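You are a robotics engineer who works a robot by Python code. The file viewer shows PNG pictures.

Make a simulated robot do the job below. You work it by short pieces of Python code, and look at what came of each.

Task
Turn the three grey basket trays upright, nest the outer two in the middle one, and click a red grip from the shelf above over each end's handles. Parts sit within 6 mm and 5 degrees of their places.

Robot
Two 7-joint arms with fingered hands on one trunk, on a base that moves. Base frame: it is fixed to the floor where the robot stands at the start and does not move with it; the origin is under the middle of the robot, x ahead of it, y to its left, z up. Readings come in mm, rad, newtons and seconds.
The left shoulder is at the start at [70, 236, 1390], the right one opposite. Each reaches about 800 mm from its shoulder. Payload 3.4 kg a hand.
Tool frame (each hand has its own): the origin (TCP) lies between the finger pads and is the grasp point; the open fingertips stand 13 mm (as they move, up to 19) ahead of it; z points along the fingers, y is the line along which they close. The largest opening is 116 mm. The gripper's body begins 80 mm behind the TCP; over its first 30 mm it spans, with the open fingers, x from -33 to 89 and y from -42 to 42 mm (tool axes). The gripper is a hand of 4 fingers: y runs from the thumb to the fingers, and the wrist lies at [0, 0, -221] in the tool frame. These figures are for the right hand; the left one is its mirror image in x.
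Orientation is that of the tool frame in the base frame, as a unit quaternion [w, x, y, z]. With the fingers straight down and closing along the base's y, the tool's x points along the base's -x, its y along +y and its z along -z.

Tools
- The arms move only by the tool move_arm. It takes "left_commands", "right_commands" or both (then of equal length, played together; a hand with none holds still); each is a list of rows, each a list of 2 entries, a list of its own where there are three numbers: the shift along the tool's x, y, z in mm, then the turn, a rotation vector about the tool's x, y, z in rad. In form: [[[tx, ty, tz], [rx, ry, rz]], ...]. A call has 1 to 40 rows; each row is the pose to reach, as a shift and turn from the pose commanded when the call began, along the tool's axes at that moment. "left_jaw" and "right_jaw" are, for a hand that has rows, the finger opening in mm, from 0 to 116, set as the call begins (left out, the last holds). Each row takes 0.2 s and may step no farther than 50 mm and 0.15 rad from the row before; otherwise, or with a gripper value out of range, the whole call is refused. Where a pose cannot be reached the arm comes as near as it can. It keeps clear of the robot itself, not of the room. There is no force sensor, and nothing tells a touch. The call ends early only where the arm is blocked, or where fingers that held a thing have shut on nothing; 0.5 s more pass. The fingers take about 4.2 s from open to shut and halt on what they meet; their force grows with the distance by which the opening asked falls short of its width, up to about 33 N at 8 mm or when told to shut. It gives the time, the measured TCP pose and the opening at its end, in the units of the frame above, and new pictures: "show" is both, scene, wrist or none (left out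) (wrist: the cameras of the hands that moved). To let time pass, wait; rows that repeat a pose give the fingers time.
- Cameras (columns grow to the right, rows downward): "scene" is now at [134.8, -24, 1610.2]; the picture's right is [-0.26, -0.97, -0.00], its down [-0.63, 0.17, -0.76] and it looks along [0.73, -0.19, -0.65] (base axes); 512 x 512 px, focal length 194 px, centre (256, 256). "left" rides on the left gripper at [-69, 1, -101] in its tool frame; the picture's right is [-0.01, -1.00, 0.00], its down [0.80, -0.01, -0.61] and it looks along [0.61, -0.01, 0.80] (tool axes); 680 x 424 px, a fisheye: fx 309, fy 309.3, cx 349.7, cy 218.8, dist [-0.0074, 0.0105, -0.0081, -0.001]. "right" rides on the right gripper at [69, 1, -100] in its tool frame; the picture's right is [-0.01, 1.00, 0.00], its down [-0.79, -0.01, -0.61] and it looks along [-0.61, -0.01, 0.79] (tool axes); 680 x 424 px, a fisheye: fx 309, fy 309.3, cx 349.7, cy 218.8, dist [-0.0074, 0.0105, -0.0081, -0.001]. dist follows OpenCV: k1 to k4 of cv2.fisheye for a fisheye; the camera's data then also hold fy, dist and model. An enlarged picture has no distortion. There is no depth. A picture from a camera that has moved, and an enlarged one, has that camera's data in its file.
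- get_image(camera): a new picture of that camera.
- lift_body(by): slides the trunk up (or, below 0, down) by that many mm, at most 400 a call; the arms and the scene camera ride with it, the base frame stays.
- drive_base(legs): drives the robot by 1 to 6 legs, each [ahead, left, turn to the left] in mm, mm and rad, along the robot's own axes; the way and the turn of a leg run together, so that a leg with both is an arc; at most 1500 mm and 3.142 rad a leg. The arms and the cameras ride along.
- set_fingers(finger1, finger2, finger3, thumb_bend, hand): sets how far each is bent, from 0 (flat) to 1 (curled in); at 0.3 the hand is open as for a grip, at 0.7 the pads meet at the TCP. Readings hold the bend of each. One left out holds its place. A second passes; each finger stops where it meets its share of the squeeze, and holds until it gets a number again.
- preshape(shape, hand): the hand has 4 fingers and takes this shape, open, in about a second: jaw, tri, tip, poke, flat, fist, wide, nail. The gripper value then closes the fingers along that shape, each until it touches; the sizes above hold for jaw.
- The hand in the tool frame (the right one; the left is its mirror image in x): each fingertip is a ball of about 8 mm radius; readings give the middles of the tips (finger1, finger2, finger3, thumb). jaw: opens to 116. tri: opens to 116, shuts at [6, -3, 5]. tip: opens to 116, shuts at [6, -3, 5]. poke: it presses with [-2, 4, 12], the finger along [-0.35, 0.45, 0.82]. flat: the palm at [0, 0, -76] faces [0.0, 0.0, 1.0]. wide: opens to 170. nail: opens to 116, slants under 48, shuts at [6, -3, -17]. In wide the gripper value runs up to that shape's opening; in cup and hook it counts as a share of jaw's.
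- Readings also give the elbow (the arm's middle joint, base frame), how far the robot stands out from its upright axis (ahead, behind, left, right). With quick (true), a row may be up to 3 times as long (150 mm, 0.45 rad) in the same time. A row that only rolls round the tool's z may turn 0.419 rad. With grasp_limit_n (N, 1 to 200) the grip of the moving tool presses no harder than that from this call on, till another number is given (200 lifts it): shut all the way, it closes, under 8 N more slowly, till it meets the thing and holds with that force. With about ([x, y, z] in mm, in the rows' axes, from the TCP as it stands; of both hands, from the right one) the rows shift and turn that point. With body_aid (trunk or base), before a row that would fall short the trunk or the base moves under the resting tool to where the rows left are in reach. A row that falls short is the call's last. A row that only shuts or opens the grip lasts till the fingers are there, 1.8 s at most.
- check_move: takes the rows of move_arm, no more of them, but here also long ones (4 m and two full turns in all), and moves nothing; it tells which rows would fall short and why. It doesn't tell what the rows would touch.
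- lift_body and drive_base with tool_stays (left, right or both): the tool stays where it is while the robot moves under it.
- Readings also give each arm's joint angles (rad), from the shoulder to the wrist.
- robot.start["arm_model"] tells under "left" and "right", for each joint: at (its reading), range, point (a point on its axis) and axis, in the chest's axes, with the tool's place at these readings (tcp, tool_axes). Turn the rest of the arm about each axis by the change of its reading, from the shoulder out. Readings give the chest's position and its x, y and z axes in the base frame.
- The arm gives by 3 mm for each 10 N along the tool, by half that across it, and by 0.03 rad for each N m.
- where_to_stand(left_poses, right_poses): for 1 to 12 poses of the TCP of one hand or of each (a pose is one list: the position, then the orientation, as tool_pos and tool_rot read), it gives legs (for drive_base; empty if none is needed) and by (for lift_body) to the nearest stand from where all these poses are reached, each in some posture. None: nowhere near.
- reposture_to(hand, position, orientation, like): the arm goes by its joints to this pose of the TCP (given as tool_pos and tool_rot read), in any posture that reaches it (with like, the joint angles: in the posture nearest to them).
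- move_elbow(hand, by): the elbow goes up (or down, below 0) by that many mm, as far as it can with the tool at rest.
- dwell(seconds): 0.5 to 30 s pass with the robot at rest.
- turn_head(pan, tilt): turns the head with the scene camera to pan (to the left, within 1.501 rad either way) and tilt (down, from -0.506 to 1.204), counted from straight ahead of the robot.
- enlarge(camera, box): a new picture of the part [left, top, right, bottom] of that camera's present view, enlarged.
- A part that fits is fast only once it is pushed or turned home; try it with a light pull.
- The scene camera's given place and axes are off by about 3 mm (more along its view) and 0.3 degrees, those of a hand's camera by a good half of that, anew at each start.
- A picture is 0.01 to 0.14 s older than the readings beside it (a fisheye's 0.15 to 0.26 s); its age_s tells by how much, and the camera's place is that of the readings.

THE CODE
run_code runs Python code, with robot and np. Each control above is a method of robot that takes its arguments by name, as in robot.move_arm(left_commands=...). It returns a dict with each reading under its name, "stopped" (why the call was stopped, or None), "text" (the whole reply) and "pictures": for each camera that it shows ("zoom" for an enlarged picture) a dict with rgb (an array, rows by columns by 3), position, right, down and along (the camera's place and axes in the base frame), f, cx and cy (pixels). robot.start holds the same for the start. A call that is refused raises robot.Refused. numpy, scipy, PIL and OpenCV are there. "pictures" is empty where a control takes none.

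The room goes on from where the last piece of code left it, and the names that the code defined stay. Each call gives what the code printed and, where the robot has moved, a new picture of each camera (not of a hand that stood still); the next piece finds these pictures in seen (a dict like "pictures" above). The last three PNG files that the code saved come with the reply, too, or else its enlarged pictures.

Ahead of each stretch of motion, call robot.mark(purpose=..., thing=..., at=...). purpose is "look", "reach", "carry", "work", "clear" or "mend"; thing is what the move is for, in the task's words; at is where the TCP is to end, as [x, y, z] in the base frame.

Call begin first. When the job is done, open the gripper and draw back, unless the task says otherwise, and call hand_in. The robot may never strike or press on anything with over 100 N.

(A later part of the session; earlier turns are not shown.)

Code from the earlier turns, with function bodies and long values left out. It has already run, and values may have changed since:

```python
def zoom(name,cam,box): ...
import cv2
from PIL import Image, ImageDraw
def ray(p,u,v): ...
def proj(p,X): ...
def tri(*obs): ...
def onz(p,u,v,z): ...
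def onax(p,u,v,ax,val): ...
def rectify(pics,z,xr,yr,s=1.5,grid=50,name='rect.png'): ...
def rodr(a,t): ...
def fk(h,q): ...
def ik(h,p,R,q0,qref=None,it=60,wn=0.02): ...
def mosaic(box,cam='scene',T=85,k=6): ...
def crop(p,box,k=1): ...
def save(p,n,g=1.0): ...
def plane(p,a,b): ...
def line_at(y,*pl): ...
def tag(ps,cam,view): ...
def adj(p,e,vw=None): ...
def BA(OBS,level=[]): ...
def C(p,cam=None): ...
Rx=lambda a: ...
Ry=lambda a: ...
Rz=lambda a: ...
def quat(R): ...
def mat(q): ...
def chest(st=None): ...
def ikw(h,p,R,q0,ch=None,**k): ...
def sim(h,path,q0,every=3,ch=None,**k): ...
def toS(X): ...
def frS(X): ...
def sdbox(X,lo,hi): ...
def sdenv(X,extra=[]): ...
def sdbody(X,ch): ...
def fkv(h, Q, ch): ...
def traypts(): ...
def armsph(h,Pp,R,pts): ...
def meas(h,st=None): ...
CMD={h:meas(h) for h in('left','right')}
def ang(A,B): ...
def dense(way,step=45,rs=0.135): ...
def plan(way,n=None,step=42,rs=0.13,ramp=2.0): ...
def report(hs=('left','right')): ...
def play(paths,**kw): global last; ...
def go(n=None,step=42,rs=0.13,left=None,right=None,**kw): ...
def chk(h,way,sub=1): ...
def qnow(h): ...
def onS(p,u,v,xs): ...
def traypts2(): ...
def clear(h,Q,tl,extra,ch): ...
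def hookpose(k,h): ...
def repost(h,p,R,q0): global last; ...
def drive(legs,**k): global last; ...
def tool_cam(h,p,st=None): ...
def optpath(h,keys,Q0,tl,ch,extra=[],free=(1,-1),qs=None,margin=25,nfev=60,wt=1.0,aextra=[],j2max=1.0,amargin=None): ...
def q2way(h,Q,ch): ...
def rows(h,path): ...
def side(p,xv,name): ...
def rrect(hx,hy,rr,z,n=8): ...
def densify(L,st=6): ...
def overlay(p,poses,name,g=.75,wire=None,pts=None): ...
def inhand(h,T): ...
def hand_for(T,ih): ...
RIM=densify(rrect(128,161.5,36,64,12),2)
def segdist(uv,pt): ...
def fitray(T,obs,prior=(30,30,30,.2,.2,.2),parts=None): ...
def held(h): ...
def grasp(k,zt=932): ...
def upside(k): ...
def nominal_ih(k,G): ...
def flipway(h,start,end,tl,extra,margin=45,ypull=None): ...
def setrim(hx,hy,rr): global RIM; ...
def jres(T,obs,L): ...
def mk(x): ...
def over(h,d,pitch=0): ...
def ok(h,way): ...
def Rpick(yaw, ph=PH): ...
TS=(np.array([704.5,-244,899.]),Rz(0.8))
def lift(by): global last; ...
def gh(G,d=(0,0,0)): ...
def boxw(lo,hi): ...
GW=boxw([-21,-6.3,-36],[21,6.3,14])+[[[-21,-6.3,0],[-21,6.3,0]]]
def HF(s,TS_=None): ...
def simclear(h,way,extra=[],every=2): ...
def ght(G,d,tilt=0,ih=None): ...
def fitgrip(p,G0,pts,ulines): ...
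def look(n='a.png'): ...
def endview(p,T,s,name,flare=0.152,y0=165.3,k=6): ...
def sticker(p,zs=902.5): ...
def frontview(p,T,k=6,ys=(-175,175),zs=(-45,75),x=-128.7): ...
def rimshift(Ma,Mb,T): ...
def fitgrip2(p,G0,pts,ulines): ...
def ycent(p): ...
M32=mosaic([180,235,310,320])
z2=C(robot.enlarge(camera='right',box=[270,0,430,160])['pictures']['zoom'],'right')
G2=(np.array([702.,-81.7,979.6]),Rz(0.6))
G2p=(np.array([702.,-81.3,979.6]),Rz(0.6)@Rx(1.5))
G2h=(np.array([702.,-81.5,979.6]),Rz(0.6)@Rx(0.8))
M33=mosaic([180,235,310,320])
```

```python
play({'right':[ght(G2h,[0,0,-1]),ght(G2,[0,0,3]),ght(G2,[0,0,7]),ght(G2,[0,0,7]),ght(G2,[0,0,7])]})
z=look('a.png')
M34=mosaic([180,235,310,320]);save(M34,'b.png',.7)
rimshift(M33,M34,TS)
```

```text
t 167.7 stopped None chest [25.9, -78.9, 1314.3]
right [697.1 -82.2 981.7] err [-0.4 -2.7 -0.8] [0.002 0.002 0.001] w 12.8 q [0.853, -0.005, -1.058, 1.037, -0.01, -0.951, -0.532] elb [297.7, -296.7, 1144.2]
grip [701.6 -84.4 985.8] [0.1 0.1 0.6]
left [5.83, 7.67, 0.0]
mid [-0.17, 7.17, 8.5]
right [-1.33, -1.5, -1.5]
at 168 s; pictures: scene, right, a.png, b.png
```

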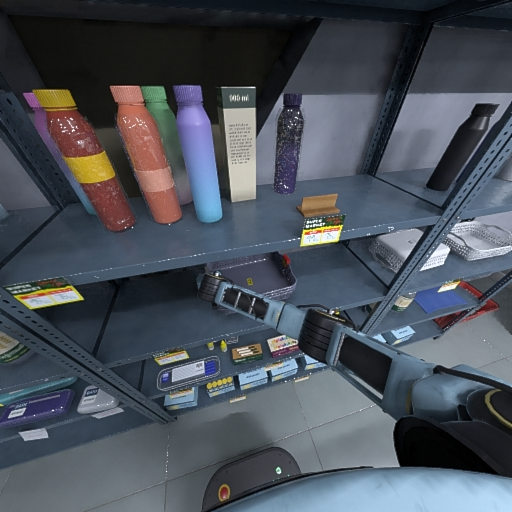

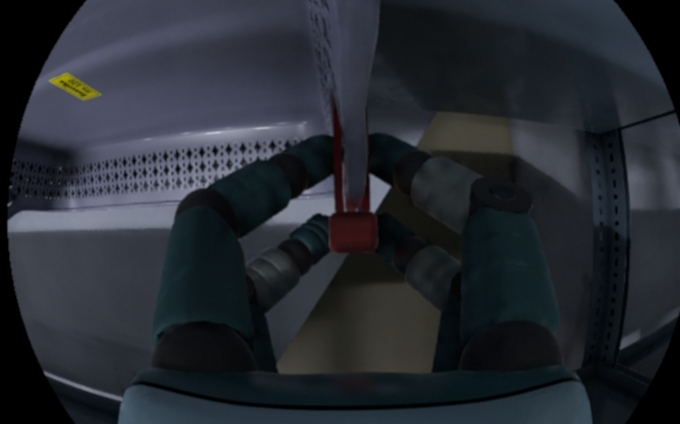

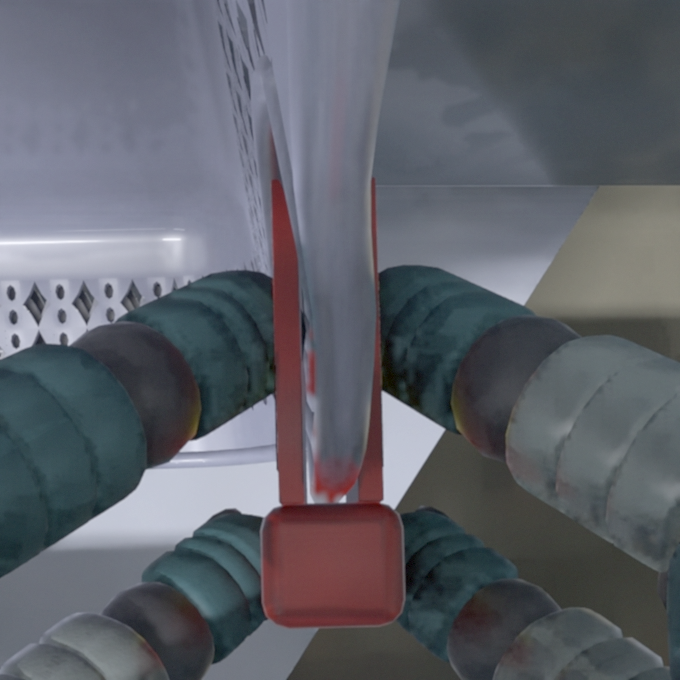

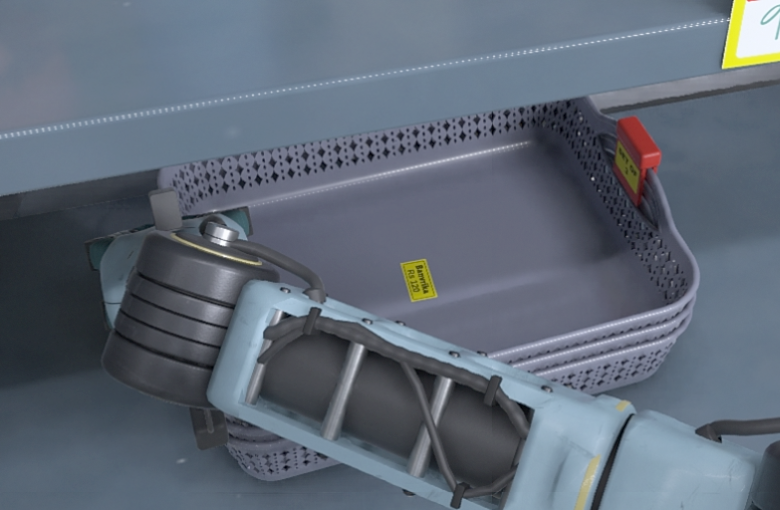

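```python
import time;time.sleep(0.6)
r_=robot.get_image(camera='right');print(r_['text'][:900])
z=look('a.png')
M35=mosaic([180,235,310,320])
def pts(M,P):return proj(M,np.array(P,float)).round(1)
for M in (M32,M33,M34,M35):print(M['position'],pts(M,[[590,-110,880],[600,-380,900]]).tolist())
def warp(M,Mr,zz=900):
    H,W=Mr['rgb'].shape[:2]
    c=[(0,0),(W,0),(W,H),(0,H)];P=np.array([onz(Mr,u,v,zz) for u,v in c]);q=proj(M,P)
    Hm=cv2.getPerspectiveTransform(np.float32(q),np.float32(c));return cv2.warpPerspective(M['rgb'],Hm,(W,H))
A=[warp(M,M35)[390:510,160:360] for M in (M33,M35)]
Image.fromarray((255*(cv2.resize(np.vstack(A),None,fx=4,fy=4,interpolation=cv2.INTER_CUBIC)/255.)**.65).astype(np.uint8)).save('b.png')
```

```text
taken
grip [701.6 -84.4 985.8] [0.1 0.1 0.6]
[ 156.5 -105.4 1535.2] [[261.0, 481.0], [646.8, 350.4]]
[ 153.7 -106.1 1535.5] [[260.1, 480.1], [645.0, 349.6]]
[ 157.1 -105.4 1535. ] [[261.1, 481.2], [647.1, 350.5]]
[ 157.1 -105.4 1535. ] [[261.1, 481.2], [647.1, 350.5]]
at 168 s; pictures: a.png, b.png
```

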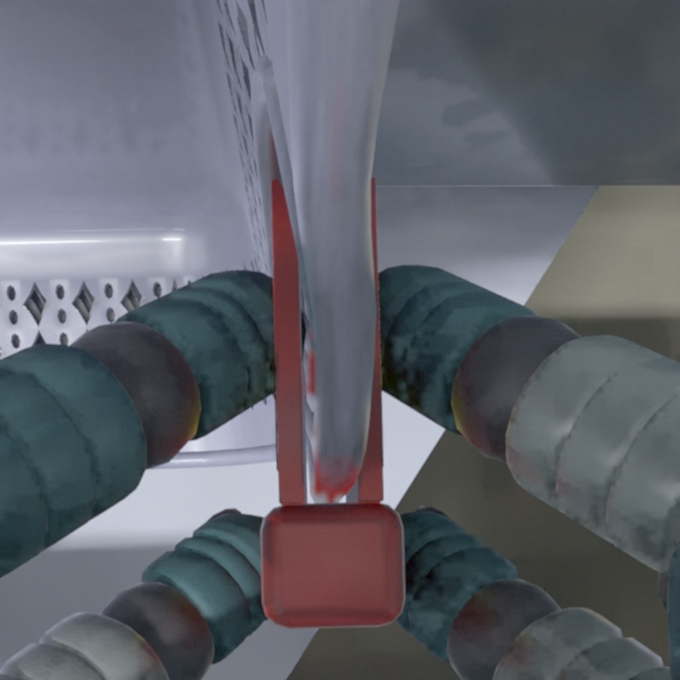

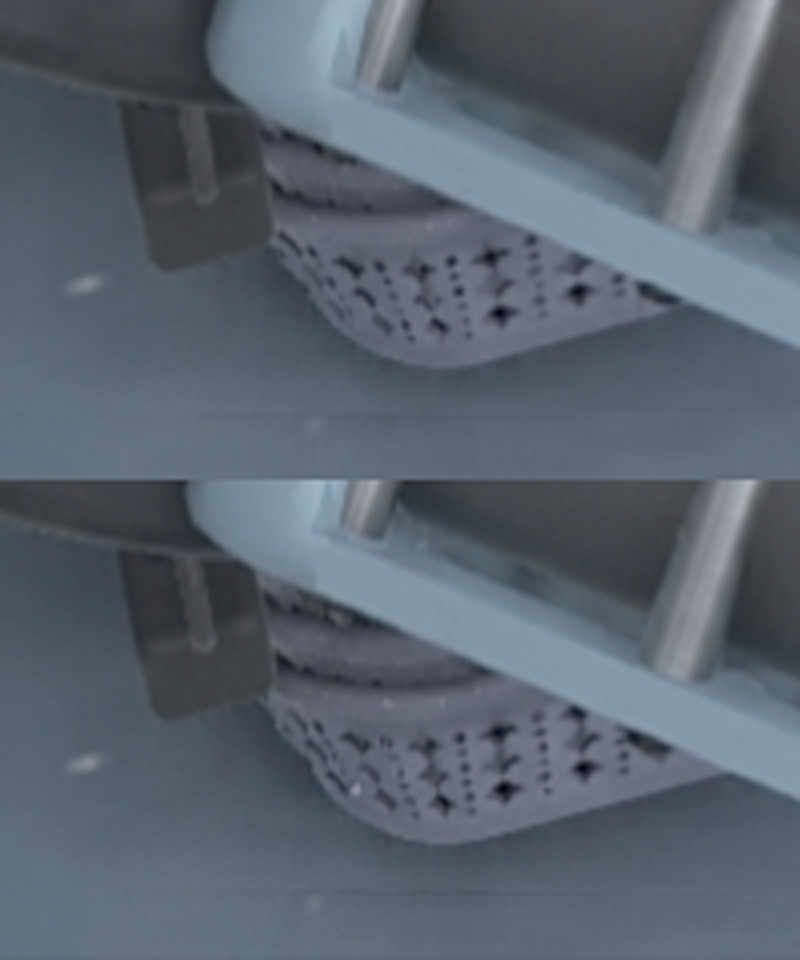

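```python
last=robot.dwell(seconds=0.5);report(['right'])
z=look('a.png')
M35=mosaic([180,235,310,320])
A=[warp(M,M35)[390:510,160:360] for M in (M33,M35)]
Image.fromarray((255*(cv2.resize(np.vstack(A),None,fx=4,fy=4,interpolation=cv2.INTER_CUBIC)/255.)**.65).astype(np.uint8)).save('b.png')
```

```text
t 168.2 stopped None chest [26.1, -78.9, 1314.3]
right [697.3 -82.1 981.8] err [-0.2 -2.6 -0.7] [0.003 0.003 0.003] w 12.8 q [0.853, -0.005, -1.058, 1.037, -0.01, -0.951, -0.534] elb [300.3, -300.4, 1144.9]
grip [701.8 -84.3 985.9] [0.2 0.2 0.8]
at 168 s; pictures: scene, a.png, b.png
```

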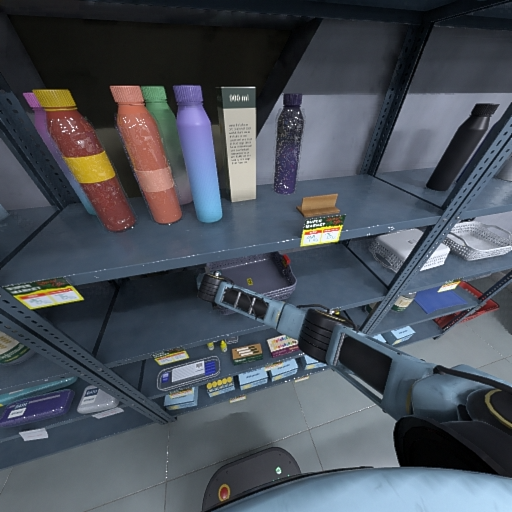

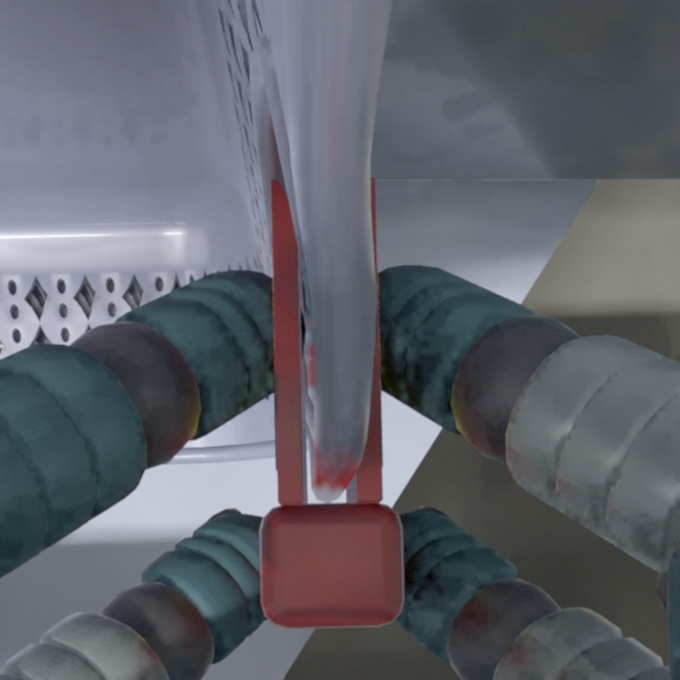

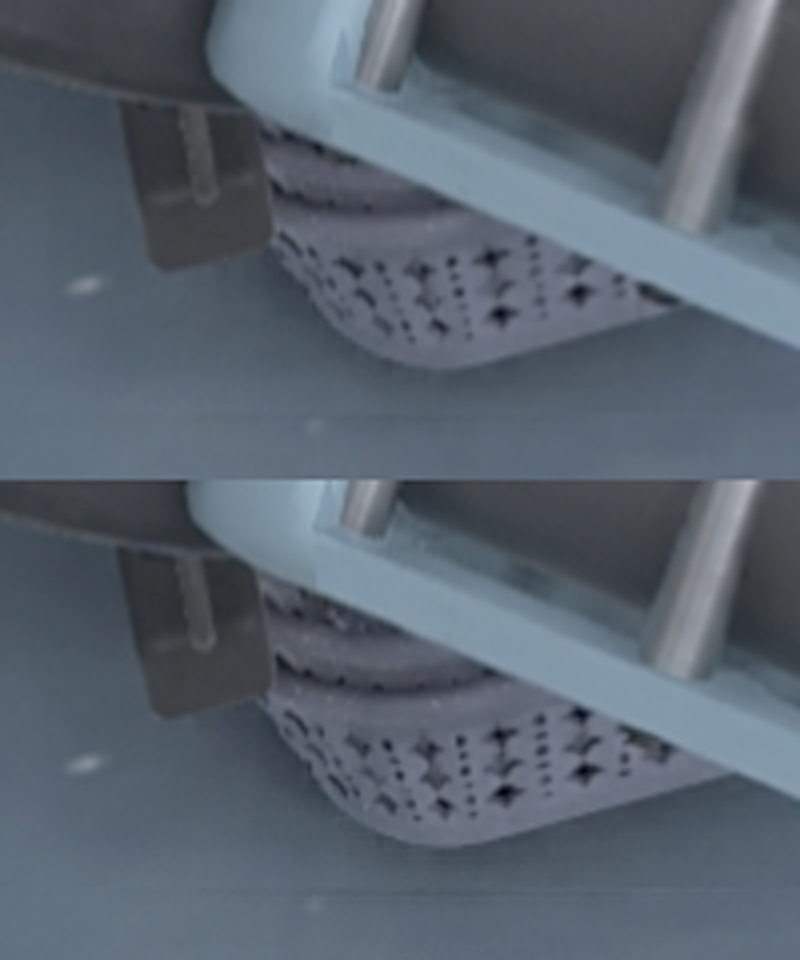

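```python
zA=z
play({'right':[ght(G2,[0,0,10]),ght(G2,[0,0,12]),ght(G2,[0,0,12]),ght(G2,[0,0,12]),ght(G2,[0,0,12])]})
z=look('a.png')
M36=mosaic([180,235,310,320])
A=[warp(M,M35)[390:510,160:360] for M in (M35,M36)]
Image.fromarray((255*(cv2.resize(np.vstack(A),None,fx=4,fy=4,interpolation=cv2.INTER_CUBIC)/255.)**.65).astype(np.uint8)).save('b.png')
```

```text
t 169.3 stopped None chest [26.2, -79.2, 1314.3]
right [698.5 -81.  986.6] err [ 1.  -1.5 -0.9] [0.007 0.004 0.003] w 12.8 q [0.859, -0.003, -1.054, 1.045, -0.003, -0.96, -0.538] elb [299.7, -301.5, 1148.1]
grip [703.  -83.2 990.7] [0.4 0.2 0.8]
at 169 s; pictures: scene, right, a.png, b.png
```

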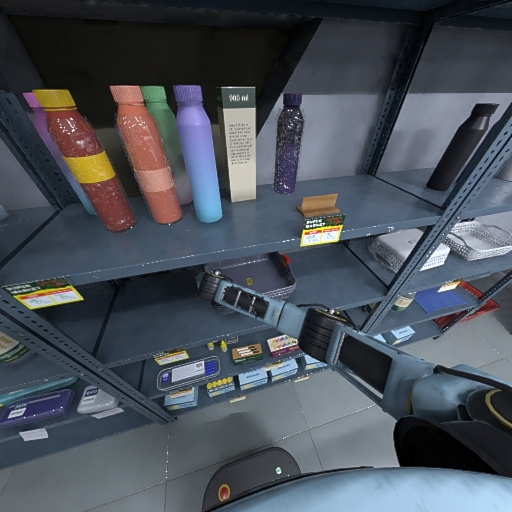

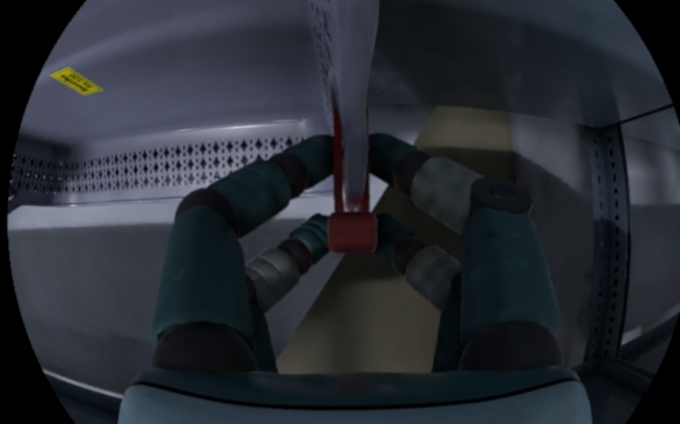

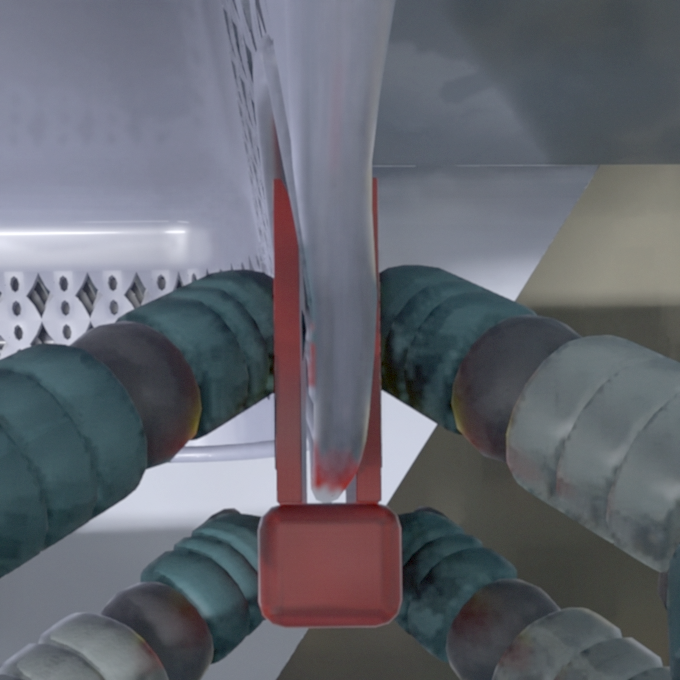

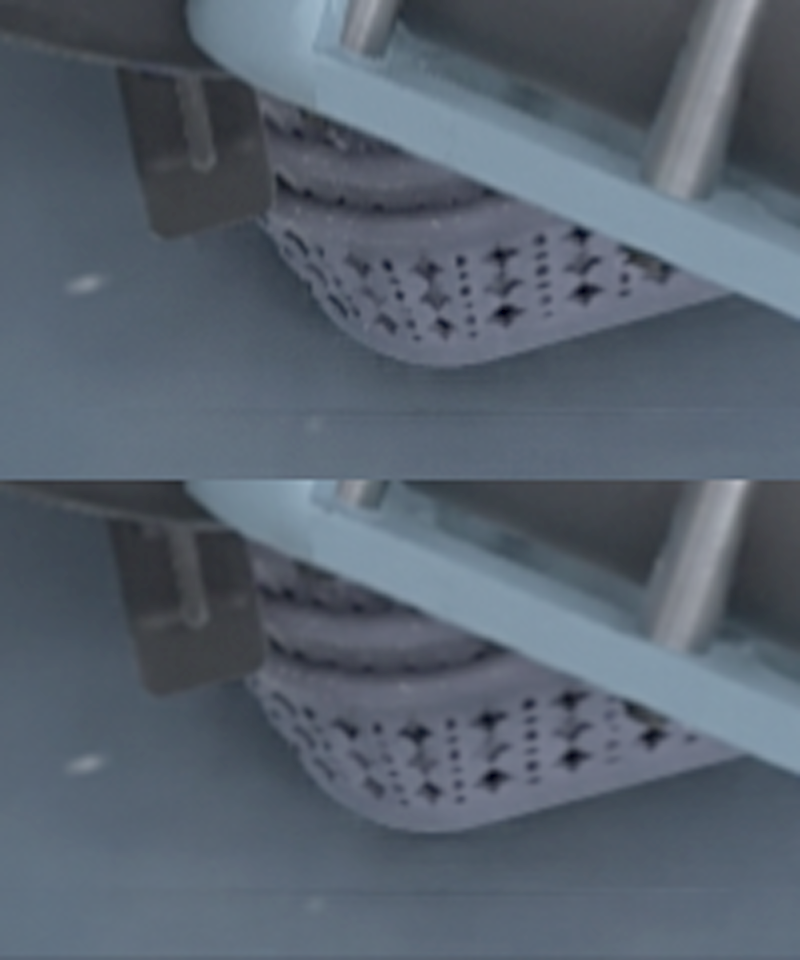

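```python
play({'right':[ght(G2,[0,0,8]),ght(G2,[0,0,4.5])]})
end=ght(G2,[-270,-90,110],10)
robot.mark(purpose='clear',thing='second red grip',at=[float(v) for v in end[0].round(0)])
play({'right':[ght(G2,[0,0,4.5])]},right_jaw=40)
z=look('a.png')
end=(end[0],Rz(12)@end[1])
wayo=[ght(G2,[-20,0,26],5),ght(G2,[-85,0,55],10),ght(G2,[-180,-20,75],10),end]
chk('right',wayo)
```

```text
t 170.1 stopped None chest [25.7, -79.2, 1315.1]
right [697.2 -80.2 979.2] err [-0.3 -0.7 -0.8] [0.003 0.002 0.003] w 12.8 q [0.852, -0.007, -1.059, 1.033, -0.014, -0.946, -0.531] elb [298.7, -302.2, 1146.0]
t 171.2 stopped None chest [25.3, -79.7, 1315.1]
right [697.4 -80.7 979. ] err [-0.1 -1.2 -1. ] [ 0.003 -0.     0.003] w 40.8 q [0.852, -0.01, -1.059, 1.028, -0.019, -0.944, -0.527] elb [298.7, -302.2, 1146.0]
grip [701.9 -82.9 983.1] [ 0.2 -0.   0.8]
10 right hand would fall short: row 9, 10 (row 9: joint 4 at its end (1 is at the shoulder); short by 4.0 mm and 0.0 rad; the last pose is in reach with the trunk moved by 50.0 mm; with body_aid the robot looks for a place from which the rows are in reach)
right fingertips at the last pose, as now bent (base frame): [[417.0, -148.0, 1066.0], [434.0, -144.0, 1099.0], [449.0, -198.0, 1098.0], [431.0, -202.0, 1065.0]]
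at 171 s; pictures: scene, right, a.png
```

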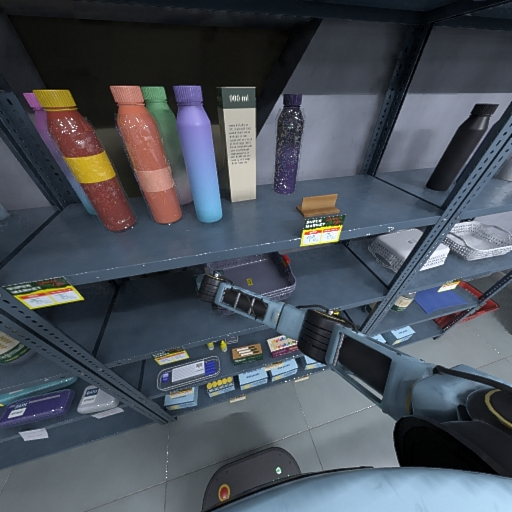

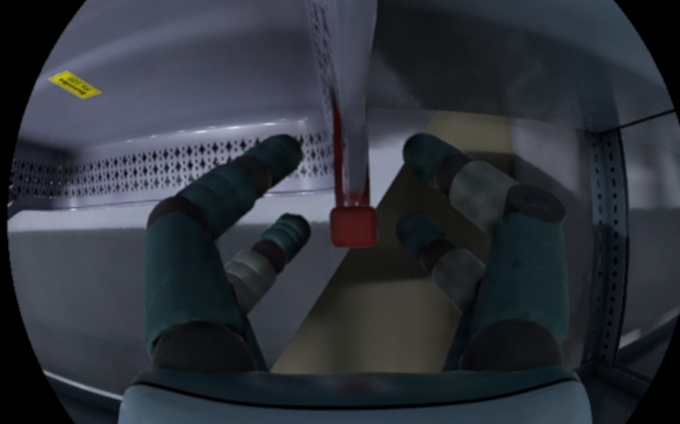

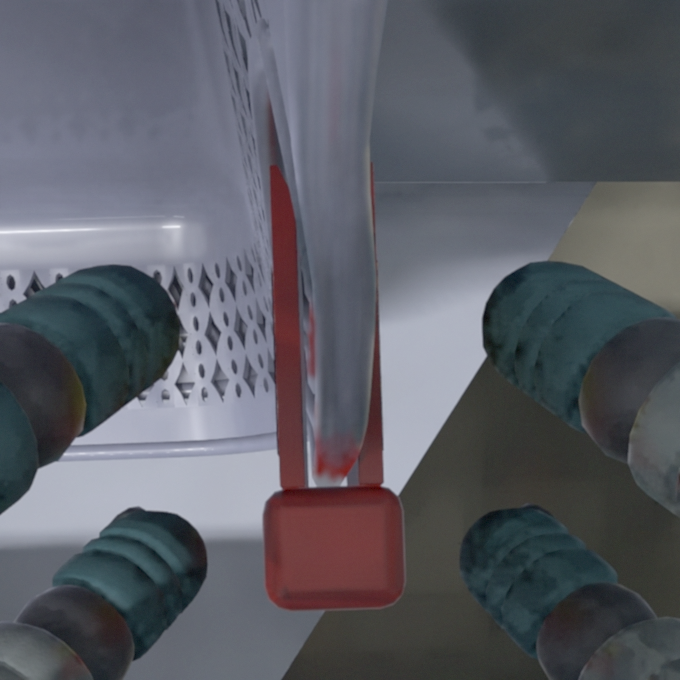

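```python
end=ght(G2,[-245,-15,55],10);end=(end[0],Rz(12)@end[1])
wayo=[ght(G2,[-20,0,26],5),ght(G2,[-85,0,55],10),end]
p_=plan([CMD['right']]+wayo);tx=robot.check_move(right_commands=rows('right',p_))['text'];print(tx)
if 'every row is in reach' in tx:
    robot.mark(purpose='clear',thing='second red grip',at=[float(v) for v in end[0].round(0)])
    go(right=wayo,step=34)
    M37=mosaic([180,235,310,320]);save(M37,'a.png',.7)
    z=C(robot.enlarge(camera='right',box=[30,0,400,220])['pictures']['zoom'],'right');save(z,'b.png',.7)
```

```text
every row is in reach
right fingertips at the last pose, as now bent (base frame): [[441.0, -73.0, 1011.0], [459.0, -69.0, 1045.0], [473.0, -123.0, 1043.0], [455.0, -127.0, 1010.0]]
t 173.6 stopped None chest [22.8, -80.0, 1314.4]
right [ 453.8  -99.2 1028.9] err [ 0.4 -2.1 -0.9] [ 0.    -0.002 -0.002] w 40.8 q [0.457, 0.552, -1.304, 2.227, -0.391, -1.297, -0.368] elb [192.5, -442.3, 1099.7]
at 174 s; pictures: scene, right, a.png, b.png
```

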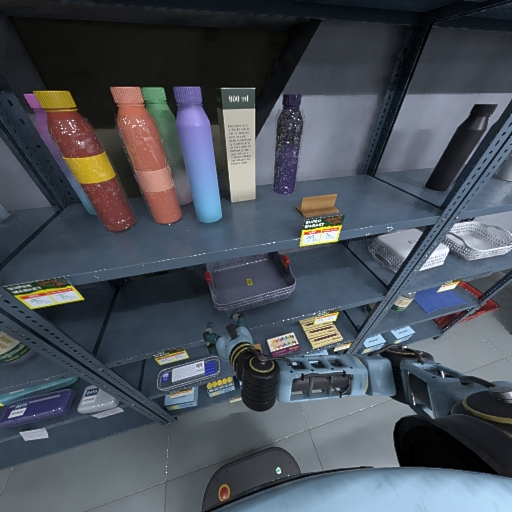

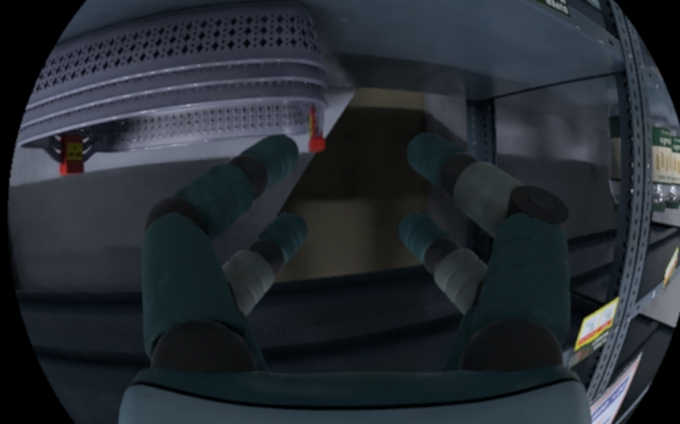

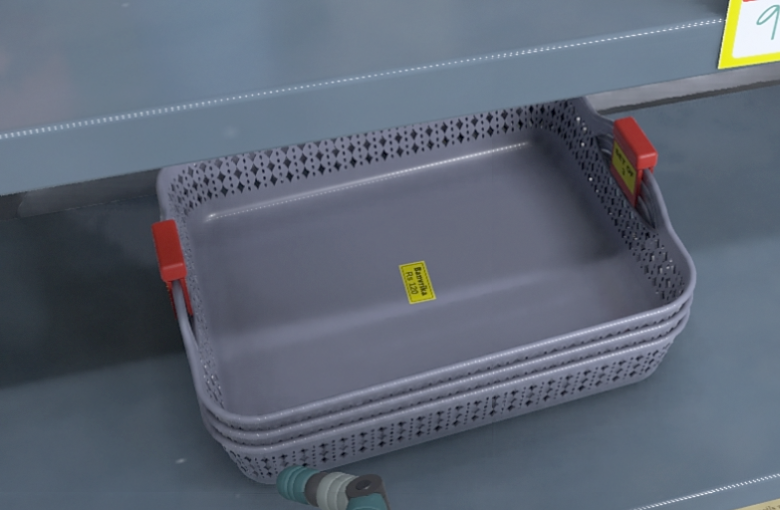

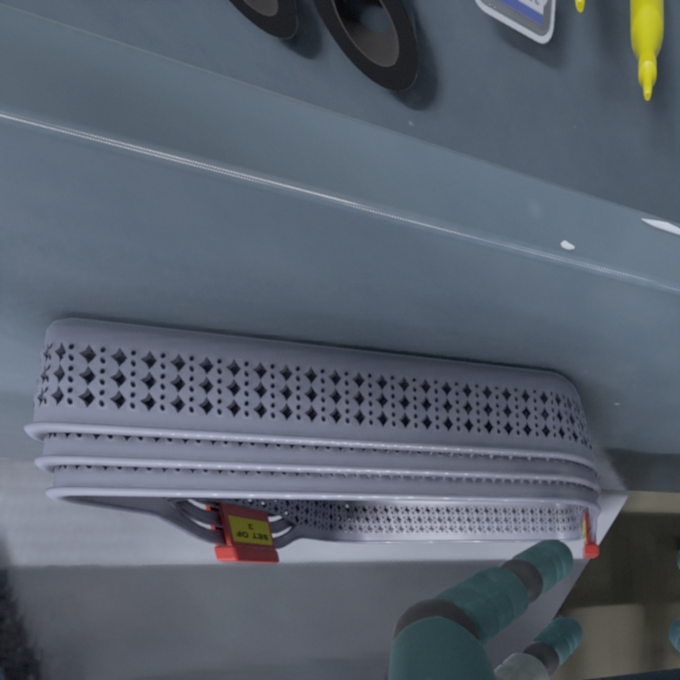

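```python
zr=C(robot.enlarge(camera='right',box=[25,105,125,195])['pictures']['zoom'],'right')
zl=C(robot.enlarge(camera='right',box=[275,80,355,165])['pictures']['zoom'],'right')
Image.fromarray((255*(np.hstack([np.array(q['rgb'])[::-1,::-1] for q in (zl,zr)])/255.)**.6).astype(np.uint8)).save('a.png')
# rim edge + grips from the scene picture
fr=np.array([onz(M37,u,v,963) for u,v in[(280,413),(450,368.5),(650,315)]]);print(fr.round(1))
yaw=np.degrees(np.arctan2(-(fr[0,0]-fr[2,0]),fr[0,1]-fr[2,1]));print('yaw',yaw)
Rr=np.vstack(RIM) if np.ndim(RIM[0])==2 else np.array(RIM);print('rim half',Rr.max(0))
gl=np.array([onz(M37,u,v,995) for u,v in[(152,225),(174,220),(184,262),(161,267)]]);gr=np.array([onz(M37,u,v,995) for u,v in[(616,120),(634,117),(657,152),(639,157)]])
print(gl.round(1),gl.mean(0).round(1));print(gr.round(1),gr.mean(0).round(1))
T2=(np.array([706.3,-246,899]),Rz(yaw))
I=Image.fromarray((255*(np.array(M37['rgb'])/255.)**.7).astype(np.uint8)).resize((1560,1020),Image.BICUBIC);d=ImageDraw.Draw(I)
d.line([tuple(2*a) for a in proj(M37,T2[0]+densify(Rr)@T2[1].T)],fill='yellow')
for s in(1,-1):
    g=HF(s,T2)
    for L in GW:d.line([tuple(2*a) for a in proj(M37,g[0]+[0,0,1.5]+densify(np.array(L,float))@g[1].T)],fill='lime')
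I.save('b.png')
print(last['left_width'],last['right_width'])
```

```text
[[ 576.6 -128.3  963. ]
 [ 578.2 -233.3  963. ]
 [ 581.1 -367.2  963. ]]
yaw 1.0895651455453559
rim half [128.7 162.8  64. ]
[[721.8 -74.5 995. ]
 [722.2 -88.7 995. ]
 [682.9 -90.3 995. ]
 [682.8 -76.  995. ]] [702.4 -82.4 995. ]
[[ 731.  -404.6  995. ]
 [ 730.3 -418.3  995. ]
 [ 690.7 -418.3  995. ]
 [ 689.6 -404.2  995. ]] [ 710.4 -411.3  995. ]
27.2 40.8
at 174 s; pictures: a.png, b.png
```

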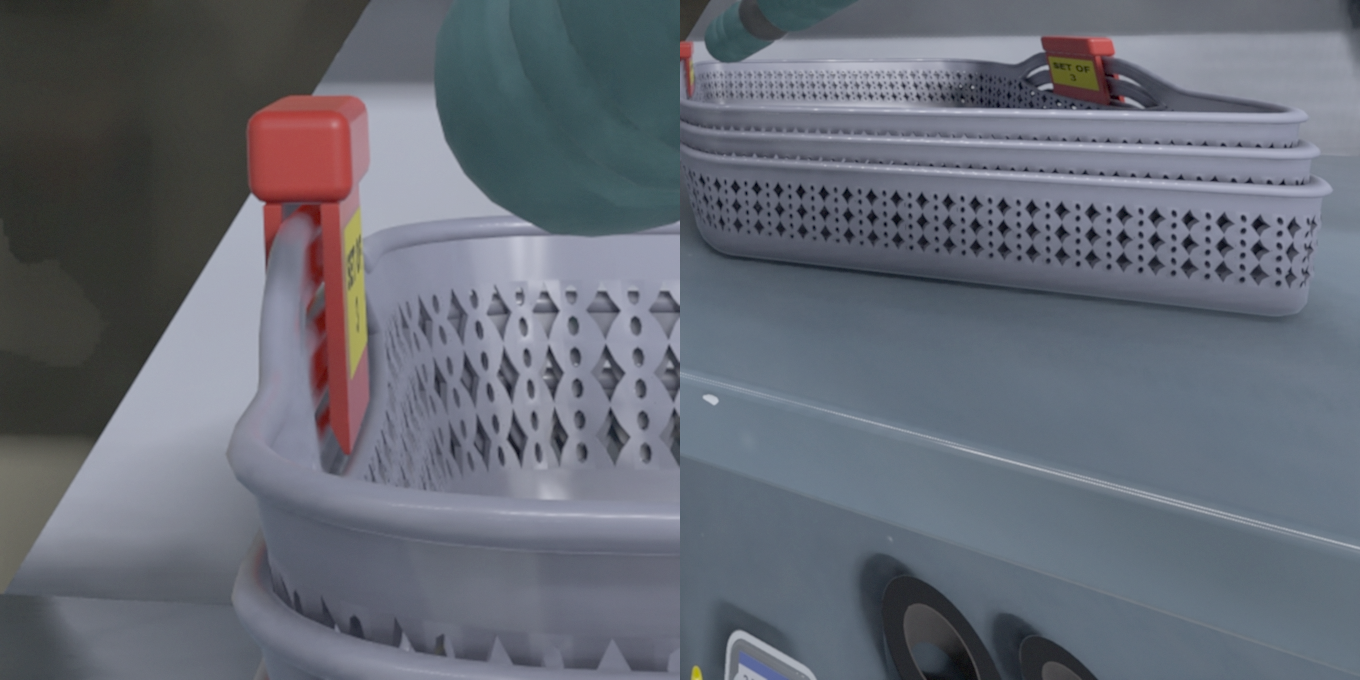

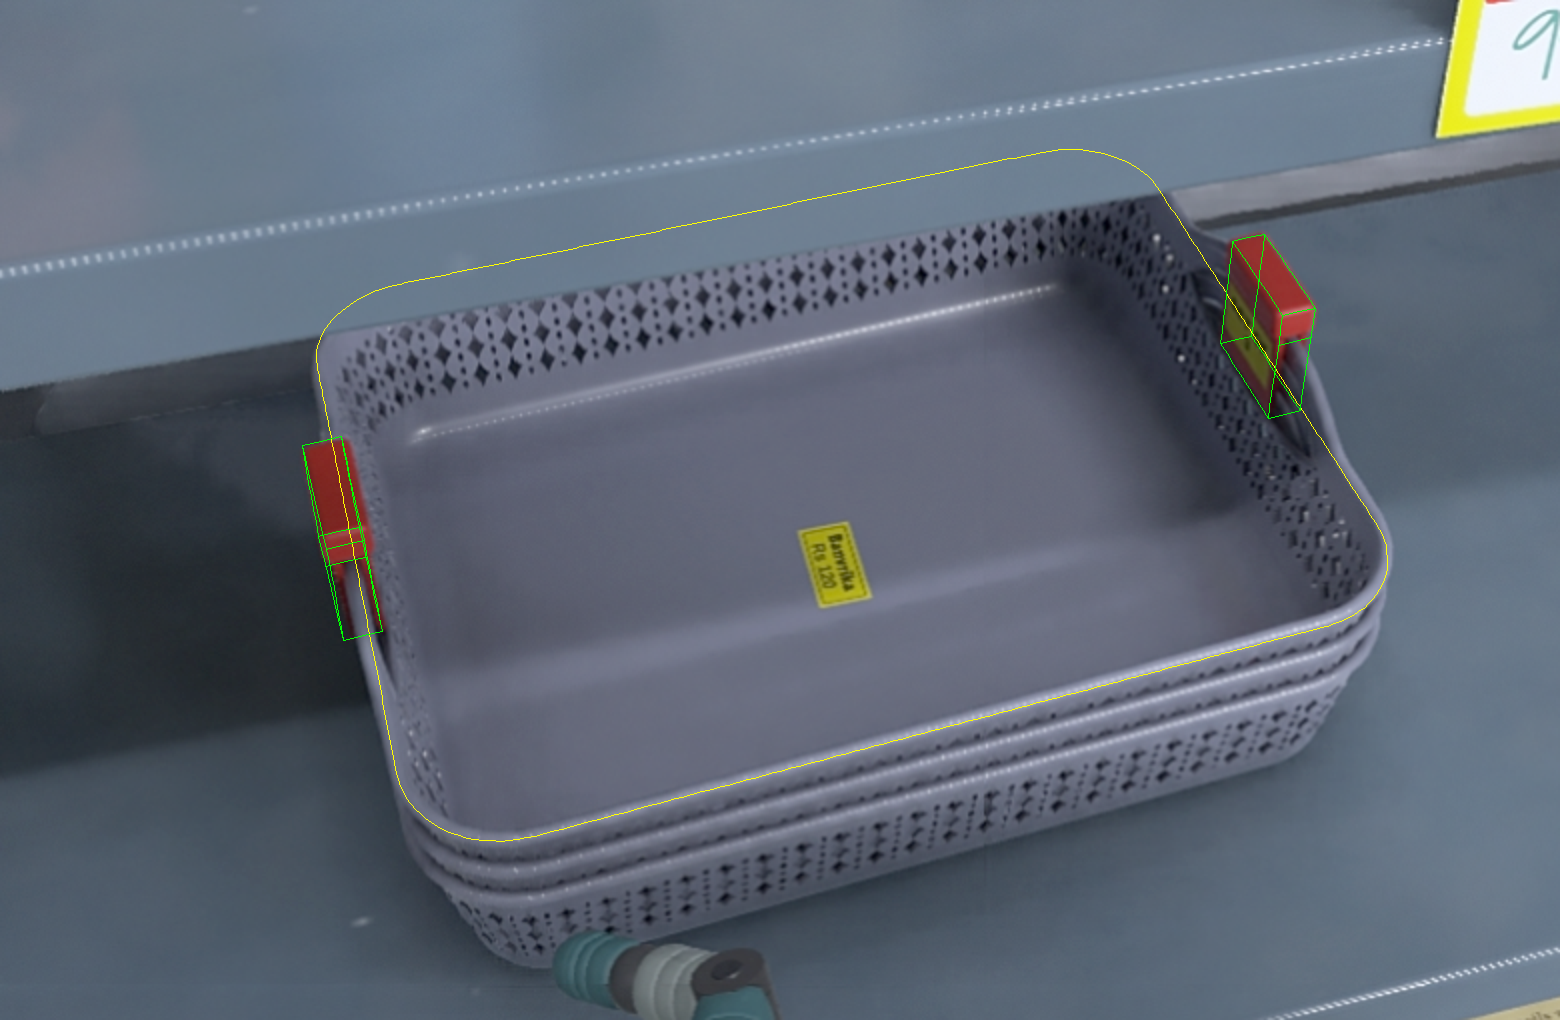

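Request:
hand_in()

```text
Handed in.
```

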